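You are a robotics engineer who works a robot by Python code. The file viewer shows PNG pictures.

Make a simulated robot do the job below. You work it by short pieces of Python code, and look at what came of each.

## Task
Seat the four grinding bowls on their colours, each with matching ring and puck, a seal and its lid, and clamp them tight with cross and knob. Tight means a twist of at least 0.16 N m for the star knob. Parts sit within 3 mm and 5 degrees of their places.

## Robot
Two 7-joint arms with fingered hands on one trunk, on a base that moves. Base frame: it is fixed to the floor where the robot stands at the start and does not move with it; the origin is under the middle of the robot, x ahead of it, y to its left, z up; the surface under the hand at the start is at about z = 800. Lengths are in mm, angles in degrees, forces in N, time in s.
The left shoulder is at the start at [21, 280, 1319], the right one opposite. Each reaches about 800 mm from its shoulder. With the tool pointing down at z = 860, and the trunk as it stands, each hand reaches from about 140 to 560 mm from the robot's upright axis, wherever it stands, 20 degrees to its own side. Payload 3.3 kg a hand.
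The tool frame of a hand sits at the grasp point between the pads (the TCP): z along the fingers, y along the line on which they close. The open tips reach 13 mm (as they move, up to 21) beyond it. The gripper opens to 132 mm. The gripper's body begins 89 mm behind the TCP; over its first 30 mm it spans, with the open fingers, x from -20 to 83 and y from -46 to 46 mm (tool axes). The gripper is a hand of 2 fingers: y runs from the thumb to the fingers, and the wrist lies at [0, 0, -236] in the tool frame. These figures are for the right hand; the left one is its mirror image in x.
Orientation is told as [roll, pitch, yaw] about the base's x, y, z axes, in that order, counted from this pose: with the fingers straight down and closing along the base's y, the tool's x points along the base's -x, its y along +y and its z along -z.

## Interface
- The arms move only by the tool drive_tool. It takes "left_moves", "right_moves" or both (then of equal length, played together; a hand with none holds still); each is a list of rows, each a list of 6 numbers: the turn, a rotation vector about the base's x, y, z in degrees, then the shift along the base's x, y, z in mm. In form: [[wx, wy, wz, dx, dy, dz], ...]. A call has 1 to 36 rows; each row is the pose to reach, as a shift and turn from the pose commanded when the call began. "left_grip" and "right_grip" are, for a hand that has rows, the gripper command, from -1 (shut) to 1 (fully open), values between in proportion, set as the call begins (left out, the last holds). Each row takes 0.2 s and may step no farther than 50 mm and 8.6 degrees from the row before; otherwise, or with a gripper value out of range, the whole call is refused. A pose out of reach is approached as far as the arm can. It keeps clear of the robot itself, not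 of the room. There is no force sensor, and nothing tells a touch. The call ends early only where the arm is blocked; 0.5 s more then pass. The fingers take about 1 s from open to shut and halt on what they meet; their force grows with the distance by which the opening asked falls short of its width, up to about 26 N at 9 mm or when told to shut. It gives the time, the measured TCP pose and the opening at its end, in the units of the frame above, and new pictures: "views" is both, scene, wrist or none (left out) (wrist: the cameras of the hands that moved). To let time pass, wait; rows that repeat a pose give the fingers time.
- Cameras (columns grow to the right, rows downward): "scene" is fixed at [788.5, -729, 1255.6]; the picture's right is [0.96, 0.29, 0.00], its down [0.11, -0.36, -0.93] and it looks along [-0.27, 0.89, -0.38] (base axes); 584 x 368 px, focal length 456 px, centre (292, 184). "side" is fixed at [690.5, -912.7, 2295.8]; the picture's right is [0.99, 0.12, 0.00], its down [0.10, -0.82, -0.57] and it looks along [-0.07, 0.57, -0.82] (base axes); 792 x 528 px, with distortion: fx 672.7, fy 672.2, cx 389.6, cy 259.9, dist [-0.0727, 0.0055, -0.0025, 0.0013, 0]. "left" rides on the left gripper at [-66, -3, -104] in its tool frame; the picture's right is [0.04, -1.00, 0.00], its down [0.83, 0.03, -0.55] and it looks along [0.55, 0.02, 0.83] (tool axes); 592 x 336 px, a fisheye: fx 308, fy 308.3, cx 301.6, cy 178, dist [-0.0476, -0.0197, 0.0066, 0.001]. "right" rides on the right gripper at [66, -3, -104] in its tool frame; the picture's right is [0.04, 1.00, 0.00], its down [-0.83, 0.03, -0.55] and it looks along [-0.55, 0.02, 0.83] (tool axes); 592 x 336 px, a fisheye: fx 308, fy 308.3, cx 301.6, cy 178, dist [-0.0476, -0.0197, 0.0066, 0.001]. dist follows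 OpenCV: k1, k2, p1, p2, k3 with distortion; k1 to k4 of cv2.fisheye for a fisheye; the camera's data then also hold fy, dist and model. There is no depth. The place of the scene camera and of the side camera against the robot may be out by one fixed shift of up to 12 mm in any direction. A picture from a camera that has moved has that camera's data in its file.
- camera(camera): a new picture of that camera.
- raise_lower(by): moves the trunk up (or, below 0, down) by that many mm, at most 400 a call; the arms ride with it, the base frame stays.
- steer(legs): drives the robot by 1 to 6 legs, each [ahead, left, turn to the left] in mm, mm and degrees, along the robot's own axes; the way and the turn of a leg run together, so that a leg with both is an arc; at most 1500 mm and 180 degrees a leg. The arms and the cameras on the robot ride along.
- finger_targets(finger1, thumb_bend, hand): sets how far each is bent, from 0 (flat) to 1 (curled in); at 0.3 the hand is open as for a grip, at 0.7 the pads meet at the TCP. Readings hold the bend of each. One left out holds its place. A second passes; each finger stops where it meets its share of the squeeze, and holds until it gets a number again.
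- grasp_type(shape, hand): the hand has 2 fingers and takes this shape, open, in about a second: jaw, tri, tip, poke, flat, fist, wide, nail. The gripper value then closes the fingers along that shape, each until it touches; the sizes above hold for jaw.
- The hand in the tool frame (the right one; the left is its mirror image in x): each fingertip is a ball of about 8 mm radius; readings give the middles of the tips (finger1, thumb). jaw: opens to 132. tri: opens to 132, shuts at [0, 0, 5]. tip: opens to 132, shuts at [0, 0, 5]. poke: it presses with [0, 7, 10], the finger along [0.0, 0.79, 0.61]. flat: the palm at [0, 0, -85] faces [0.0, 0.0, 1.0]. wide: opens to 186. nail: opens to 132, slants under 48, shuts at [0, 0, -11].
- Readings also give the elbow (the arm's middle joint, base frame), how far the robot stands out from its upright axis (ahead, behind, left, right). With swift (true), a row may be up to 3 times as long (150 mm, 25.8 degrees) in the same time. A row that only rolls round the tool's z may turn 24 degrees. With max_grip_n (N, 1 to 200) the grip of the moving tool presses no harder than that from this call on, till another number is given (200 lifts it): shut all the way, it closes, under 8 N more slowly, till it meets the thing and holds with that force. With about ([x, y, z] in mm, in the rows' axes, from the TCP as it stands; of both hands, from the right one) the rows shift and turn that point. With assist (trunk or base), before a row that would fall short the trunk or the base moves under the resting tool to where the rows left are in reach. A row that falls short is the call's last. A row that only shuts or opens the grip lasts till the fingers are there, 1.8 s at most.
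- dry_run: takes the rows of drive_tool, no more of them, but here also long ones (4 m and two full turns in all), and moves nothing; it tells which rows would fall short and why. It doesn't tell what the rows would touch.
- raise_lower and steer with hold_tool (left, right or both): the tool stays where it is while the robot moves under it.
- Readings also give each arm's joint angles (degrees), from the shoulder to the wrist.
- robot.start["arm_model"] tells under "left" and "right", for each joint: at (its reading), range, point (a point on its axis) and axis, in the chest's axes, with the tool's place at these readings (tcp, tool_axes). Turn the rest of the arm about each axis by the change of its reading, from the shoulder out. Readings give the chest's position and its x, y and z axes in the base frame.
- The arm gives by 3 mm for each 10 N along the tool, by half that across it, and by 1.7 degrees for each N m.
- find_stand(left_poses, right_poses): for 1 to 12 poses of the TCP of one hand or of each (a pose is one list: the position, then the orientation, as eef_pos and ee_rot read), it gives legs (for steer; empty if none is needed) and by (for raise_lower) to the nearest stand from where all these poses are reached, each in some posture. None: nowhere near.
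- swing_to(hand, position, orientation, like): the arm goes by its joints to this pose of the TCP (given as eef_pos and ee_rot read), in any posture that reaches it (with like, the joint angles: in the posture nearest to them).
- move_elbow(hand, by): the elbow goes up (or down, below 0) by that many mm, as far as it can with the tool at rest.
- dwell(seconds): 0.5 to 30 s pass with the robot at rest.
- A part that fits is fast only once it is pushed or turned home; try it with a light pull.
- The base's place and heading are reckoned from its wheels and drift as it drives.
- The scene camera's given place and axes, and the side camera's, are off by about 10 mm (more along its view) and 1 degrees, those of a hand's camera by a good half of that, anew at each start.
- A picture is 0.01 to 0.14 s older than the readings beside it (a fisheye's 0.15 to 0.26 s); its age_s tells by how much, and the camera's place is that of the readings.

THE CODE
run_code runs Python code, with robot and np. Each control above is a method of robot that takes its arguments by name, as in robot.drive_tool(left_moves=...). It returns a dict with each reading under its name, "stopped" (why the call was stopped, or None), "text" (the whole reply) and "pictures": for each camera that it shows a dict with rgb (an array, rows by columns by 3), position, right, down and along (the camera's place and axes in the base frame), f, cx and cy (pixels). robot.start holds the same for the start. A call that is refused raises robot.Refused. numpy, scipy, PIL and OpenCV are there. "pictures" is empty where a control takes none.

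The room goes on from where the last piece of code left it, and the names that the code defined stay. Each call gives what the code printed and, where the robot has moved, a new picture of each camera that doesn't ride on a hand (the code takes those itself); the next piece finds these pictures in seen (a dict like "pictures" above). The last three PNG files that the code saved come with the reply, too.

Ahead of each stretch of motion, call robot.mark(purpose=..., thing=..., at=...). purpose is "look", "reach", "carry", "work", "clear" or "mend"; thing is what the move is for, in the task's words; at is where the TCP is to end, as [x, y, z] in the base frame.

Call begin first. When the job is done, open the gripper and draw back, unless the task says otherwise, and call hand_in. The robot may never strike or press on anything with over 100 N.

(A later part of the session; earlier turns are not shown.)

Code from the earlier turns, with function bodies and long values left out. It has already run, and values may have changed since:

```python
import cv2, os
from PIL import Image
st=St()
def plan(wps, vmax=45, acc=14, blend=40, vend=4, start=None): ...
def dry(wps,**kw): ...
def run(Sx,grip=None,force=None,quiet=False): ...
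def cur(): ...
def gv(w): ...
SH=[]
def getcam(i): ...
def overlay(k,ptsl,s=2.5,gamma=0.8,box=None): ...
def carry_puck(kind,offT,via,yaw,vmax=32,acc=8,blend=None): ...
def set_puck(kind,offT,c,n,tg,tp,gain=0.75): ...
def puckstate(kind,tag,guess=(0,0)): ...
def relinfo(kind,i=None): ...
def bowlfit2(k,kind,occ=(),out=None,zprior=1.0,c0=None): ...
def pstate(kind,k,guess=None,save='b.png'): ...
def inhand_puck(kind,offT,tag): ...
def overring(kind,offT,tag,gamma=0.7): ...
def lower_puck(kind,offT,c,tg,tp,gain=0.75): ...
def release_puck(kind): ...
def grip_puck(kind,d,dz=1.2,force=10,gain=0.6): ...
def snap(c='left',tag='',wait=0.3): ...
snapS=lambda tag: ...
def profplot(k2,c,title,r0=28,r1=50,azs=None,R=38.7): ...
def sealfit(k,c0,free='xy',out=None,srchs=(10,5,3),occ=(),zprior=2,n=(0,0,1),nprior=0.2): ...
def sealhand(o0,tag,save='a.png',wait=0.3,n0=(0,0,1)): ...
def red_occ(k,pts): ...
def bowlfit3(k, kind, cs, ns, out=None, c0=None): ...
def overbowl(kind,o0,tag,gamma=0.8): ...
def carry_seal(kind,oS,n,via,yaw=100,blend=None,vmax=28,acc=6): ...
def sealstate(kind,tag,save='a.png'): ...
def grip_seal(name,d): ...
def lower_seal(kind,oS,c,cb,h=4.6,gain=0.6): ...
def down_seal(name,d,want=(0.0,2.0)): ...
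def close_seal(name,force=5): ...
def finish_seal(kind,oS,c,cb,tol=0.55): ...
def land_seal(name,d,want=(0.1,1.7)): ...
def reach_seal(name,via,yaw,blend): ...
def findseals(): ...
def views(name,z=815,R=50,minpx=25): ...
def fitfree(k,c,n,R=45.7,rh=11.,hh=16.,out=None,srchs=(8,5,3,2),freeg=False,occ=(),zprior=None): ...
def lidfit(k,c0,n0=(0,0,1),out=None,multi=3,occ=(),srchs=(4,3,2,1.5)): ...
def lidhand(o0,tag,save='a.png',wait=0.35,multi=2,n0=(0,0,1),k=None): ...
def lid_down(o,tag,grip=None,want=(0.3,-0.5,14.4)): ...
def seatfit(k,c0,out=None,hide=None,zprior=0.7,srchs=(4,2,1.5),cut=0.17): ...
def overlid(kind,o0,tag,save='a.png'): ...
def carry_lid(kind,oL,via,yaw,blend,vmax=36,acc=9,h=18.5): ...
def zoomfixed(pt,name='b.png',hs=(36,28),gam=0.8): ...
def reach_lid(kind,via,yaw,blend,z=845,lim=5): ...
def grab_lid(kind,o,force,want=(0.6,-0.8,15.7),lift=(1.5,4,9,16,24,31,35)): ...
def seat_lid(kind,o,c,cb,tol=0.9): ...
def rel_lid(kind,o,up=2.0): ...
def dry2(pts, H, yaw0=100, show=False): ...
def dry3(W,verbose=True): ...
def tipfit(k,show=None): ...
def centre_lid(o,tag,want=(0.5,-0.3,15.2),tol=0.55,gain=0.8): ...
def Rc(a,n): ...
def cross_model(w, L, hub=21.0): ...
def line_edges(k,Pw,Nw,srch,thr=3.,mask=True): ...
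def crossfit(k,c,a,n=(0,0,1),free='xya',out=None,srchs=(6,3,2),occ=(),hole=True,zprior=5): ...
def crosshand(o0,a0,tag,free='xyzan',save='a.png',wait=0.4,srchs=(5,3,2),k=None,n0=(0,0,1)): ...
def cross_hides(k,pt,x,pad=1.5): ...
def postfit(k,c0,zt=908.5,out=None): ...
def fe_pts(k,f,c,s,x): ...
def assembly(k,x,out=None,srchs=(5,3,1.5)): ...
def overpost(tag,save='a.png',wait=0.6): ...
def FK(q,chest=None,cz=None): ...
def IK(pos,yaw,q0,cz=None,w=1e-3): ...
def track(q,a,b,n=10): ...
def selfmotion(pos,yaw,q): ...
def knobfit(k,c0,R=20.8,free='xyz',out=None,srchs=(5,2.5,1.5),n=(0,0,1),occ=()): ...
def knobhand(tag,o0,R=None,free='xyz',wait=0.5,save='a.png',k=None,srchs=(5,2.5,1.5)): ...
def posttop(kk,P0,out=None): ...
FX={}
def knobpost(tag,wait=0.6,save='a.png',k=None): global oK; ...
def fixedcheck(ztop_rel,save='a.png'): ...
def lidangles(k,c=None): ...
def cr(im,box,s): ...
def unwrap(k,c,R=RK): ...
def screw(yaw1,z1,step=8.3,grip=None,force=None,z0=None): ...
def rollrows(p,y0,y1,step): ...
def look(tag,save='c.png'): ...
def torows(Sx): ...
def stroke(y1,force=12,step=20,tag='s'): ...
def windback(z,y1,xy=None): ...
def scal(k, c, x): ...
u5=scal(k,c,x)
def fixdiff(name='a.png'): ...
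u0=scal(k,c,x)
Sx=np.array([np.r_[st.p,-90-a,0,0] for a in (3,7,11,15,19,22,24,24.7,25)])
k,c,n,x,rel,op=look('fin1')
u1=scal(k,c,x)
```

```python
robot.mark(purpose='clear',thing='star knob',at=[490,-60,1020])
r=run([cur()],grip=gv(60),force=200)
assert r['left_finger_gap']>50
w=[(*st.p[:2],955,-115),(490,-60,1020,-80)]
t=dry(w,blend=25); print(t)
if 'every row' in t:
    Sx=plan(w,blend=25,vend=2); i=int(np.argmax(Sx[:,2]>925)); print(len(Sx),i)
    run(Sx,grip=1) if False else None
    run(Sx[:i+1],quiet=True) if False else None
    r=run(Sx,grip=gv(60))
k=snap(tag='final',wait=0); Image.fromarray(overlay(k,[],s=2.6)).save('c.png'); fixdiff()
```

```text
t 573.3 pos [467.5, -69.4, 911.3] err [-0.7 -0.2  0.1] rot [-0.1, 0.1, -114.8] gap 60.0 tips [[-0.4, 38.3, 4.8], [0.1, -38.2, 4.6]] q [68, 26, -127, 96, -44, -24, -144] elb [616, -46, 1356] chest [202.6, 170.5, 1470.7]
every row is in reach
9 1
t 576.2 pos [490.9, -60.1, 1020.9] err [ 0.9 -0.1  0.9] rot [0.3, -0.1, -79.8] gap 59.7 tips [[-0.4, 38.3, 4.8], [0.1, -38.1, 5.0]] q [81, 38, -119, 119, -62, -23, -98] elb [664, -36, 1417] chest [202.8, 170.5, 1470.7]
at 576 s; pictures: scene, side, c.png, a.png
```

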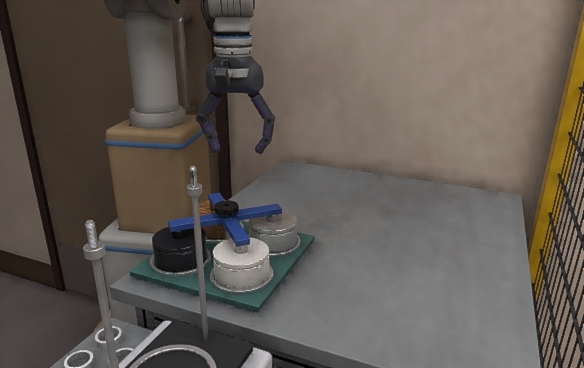

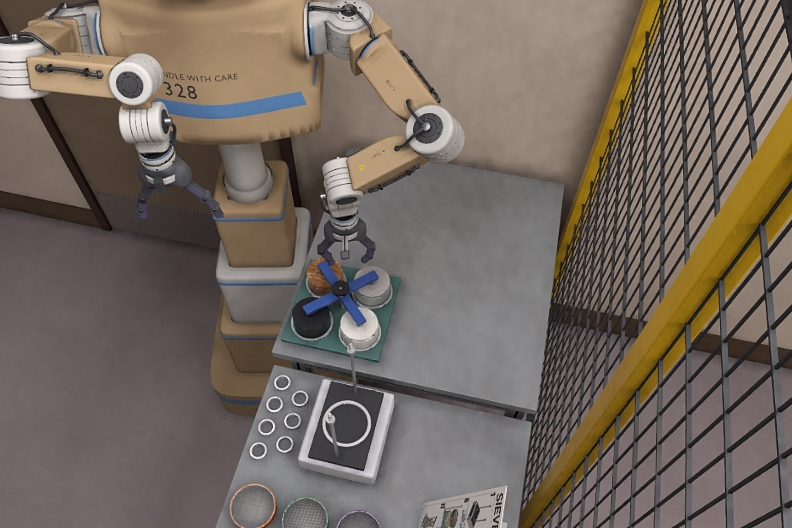

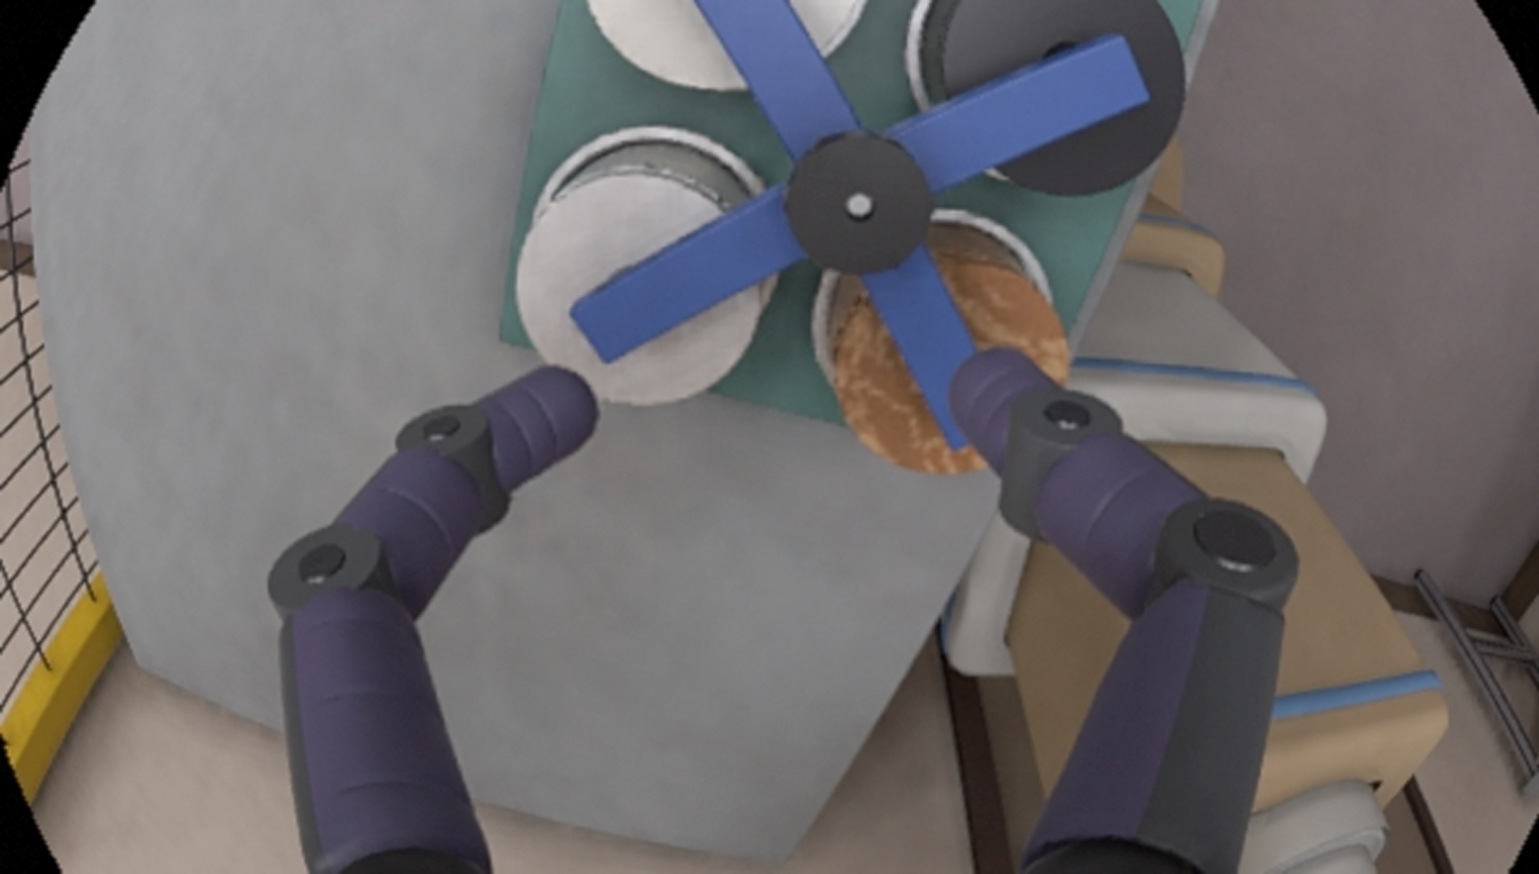

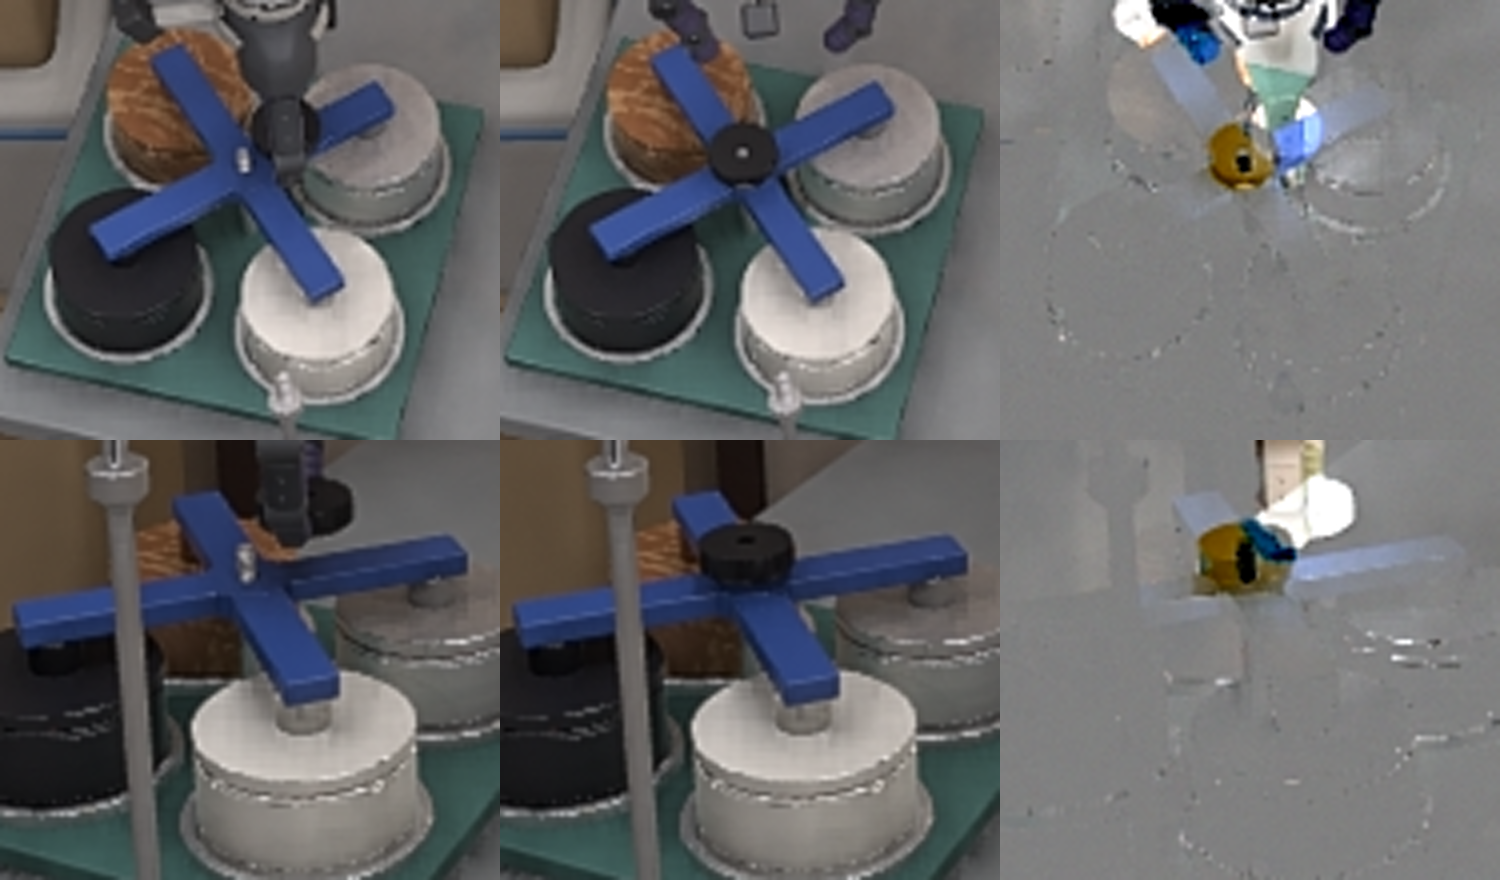

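```python
r=run([cur()],grip=1,force=200)
```

```text
t 577.4 pos [490.9, -59.9, 1020.8] err [0.9 0.1 0.8] rot [0.3, -0.1, -79.8] gap 130.5 tips [[0.2, 73.9, 5.0], [0.0, -74.1, 3.7]] q [81, 38, -119, 120, -62, -23, -98] elb [664, -36, 1417] chest [202.8, 170.5, 1470.7]
at 577 s; pictures: scene, side
```

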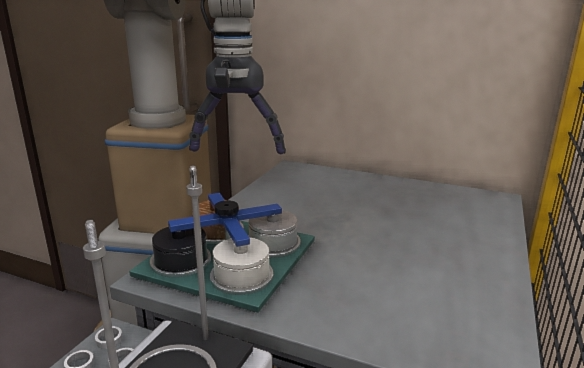

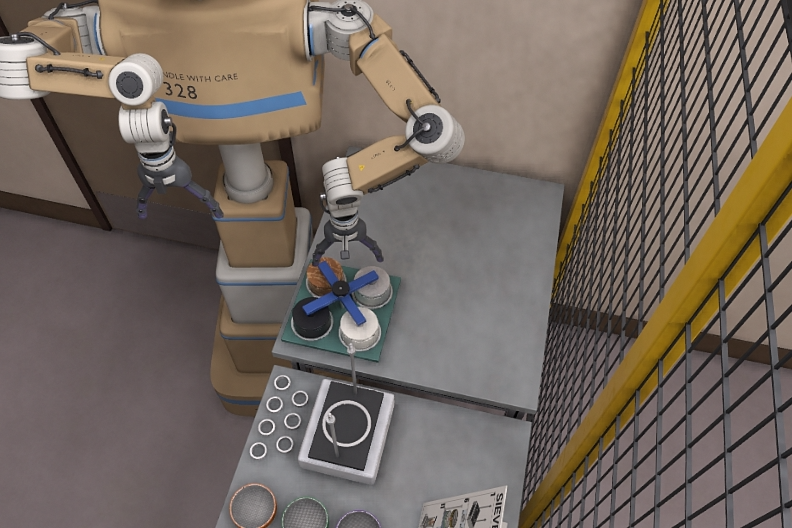

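Request:
hand_in()

```text
Handed in.
```

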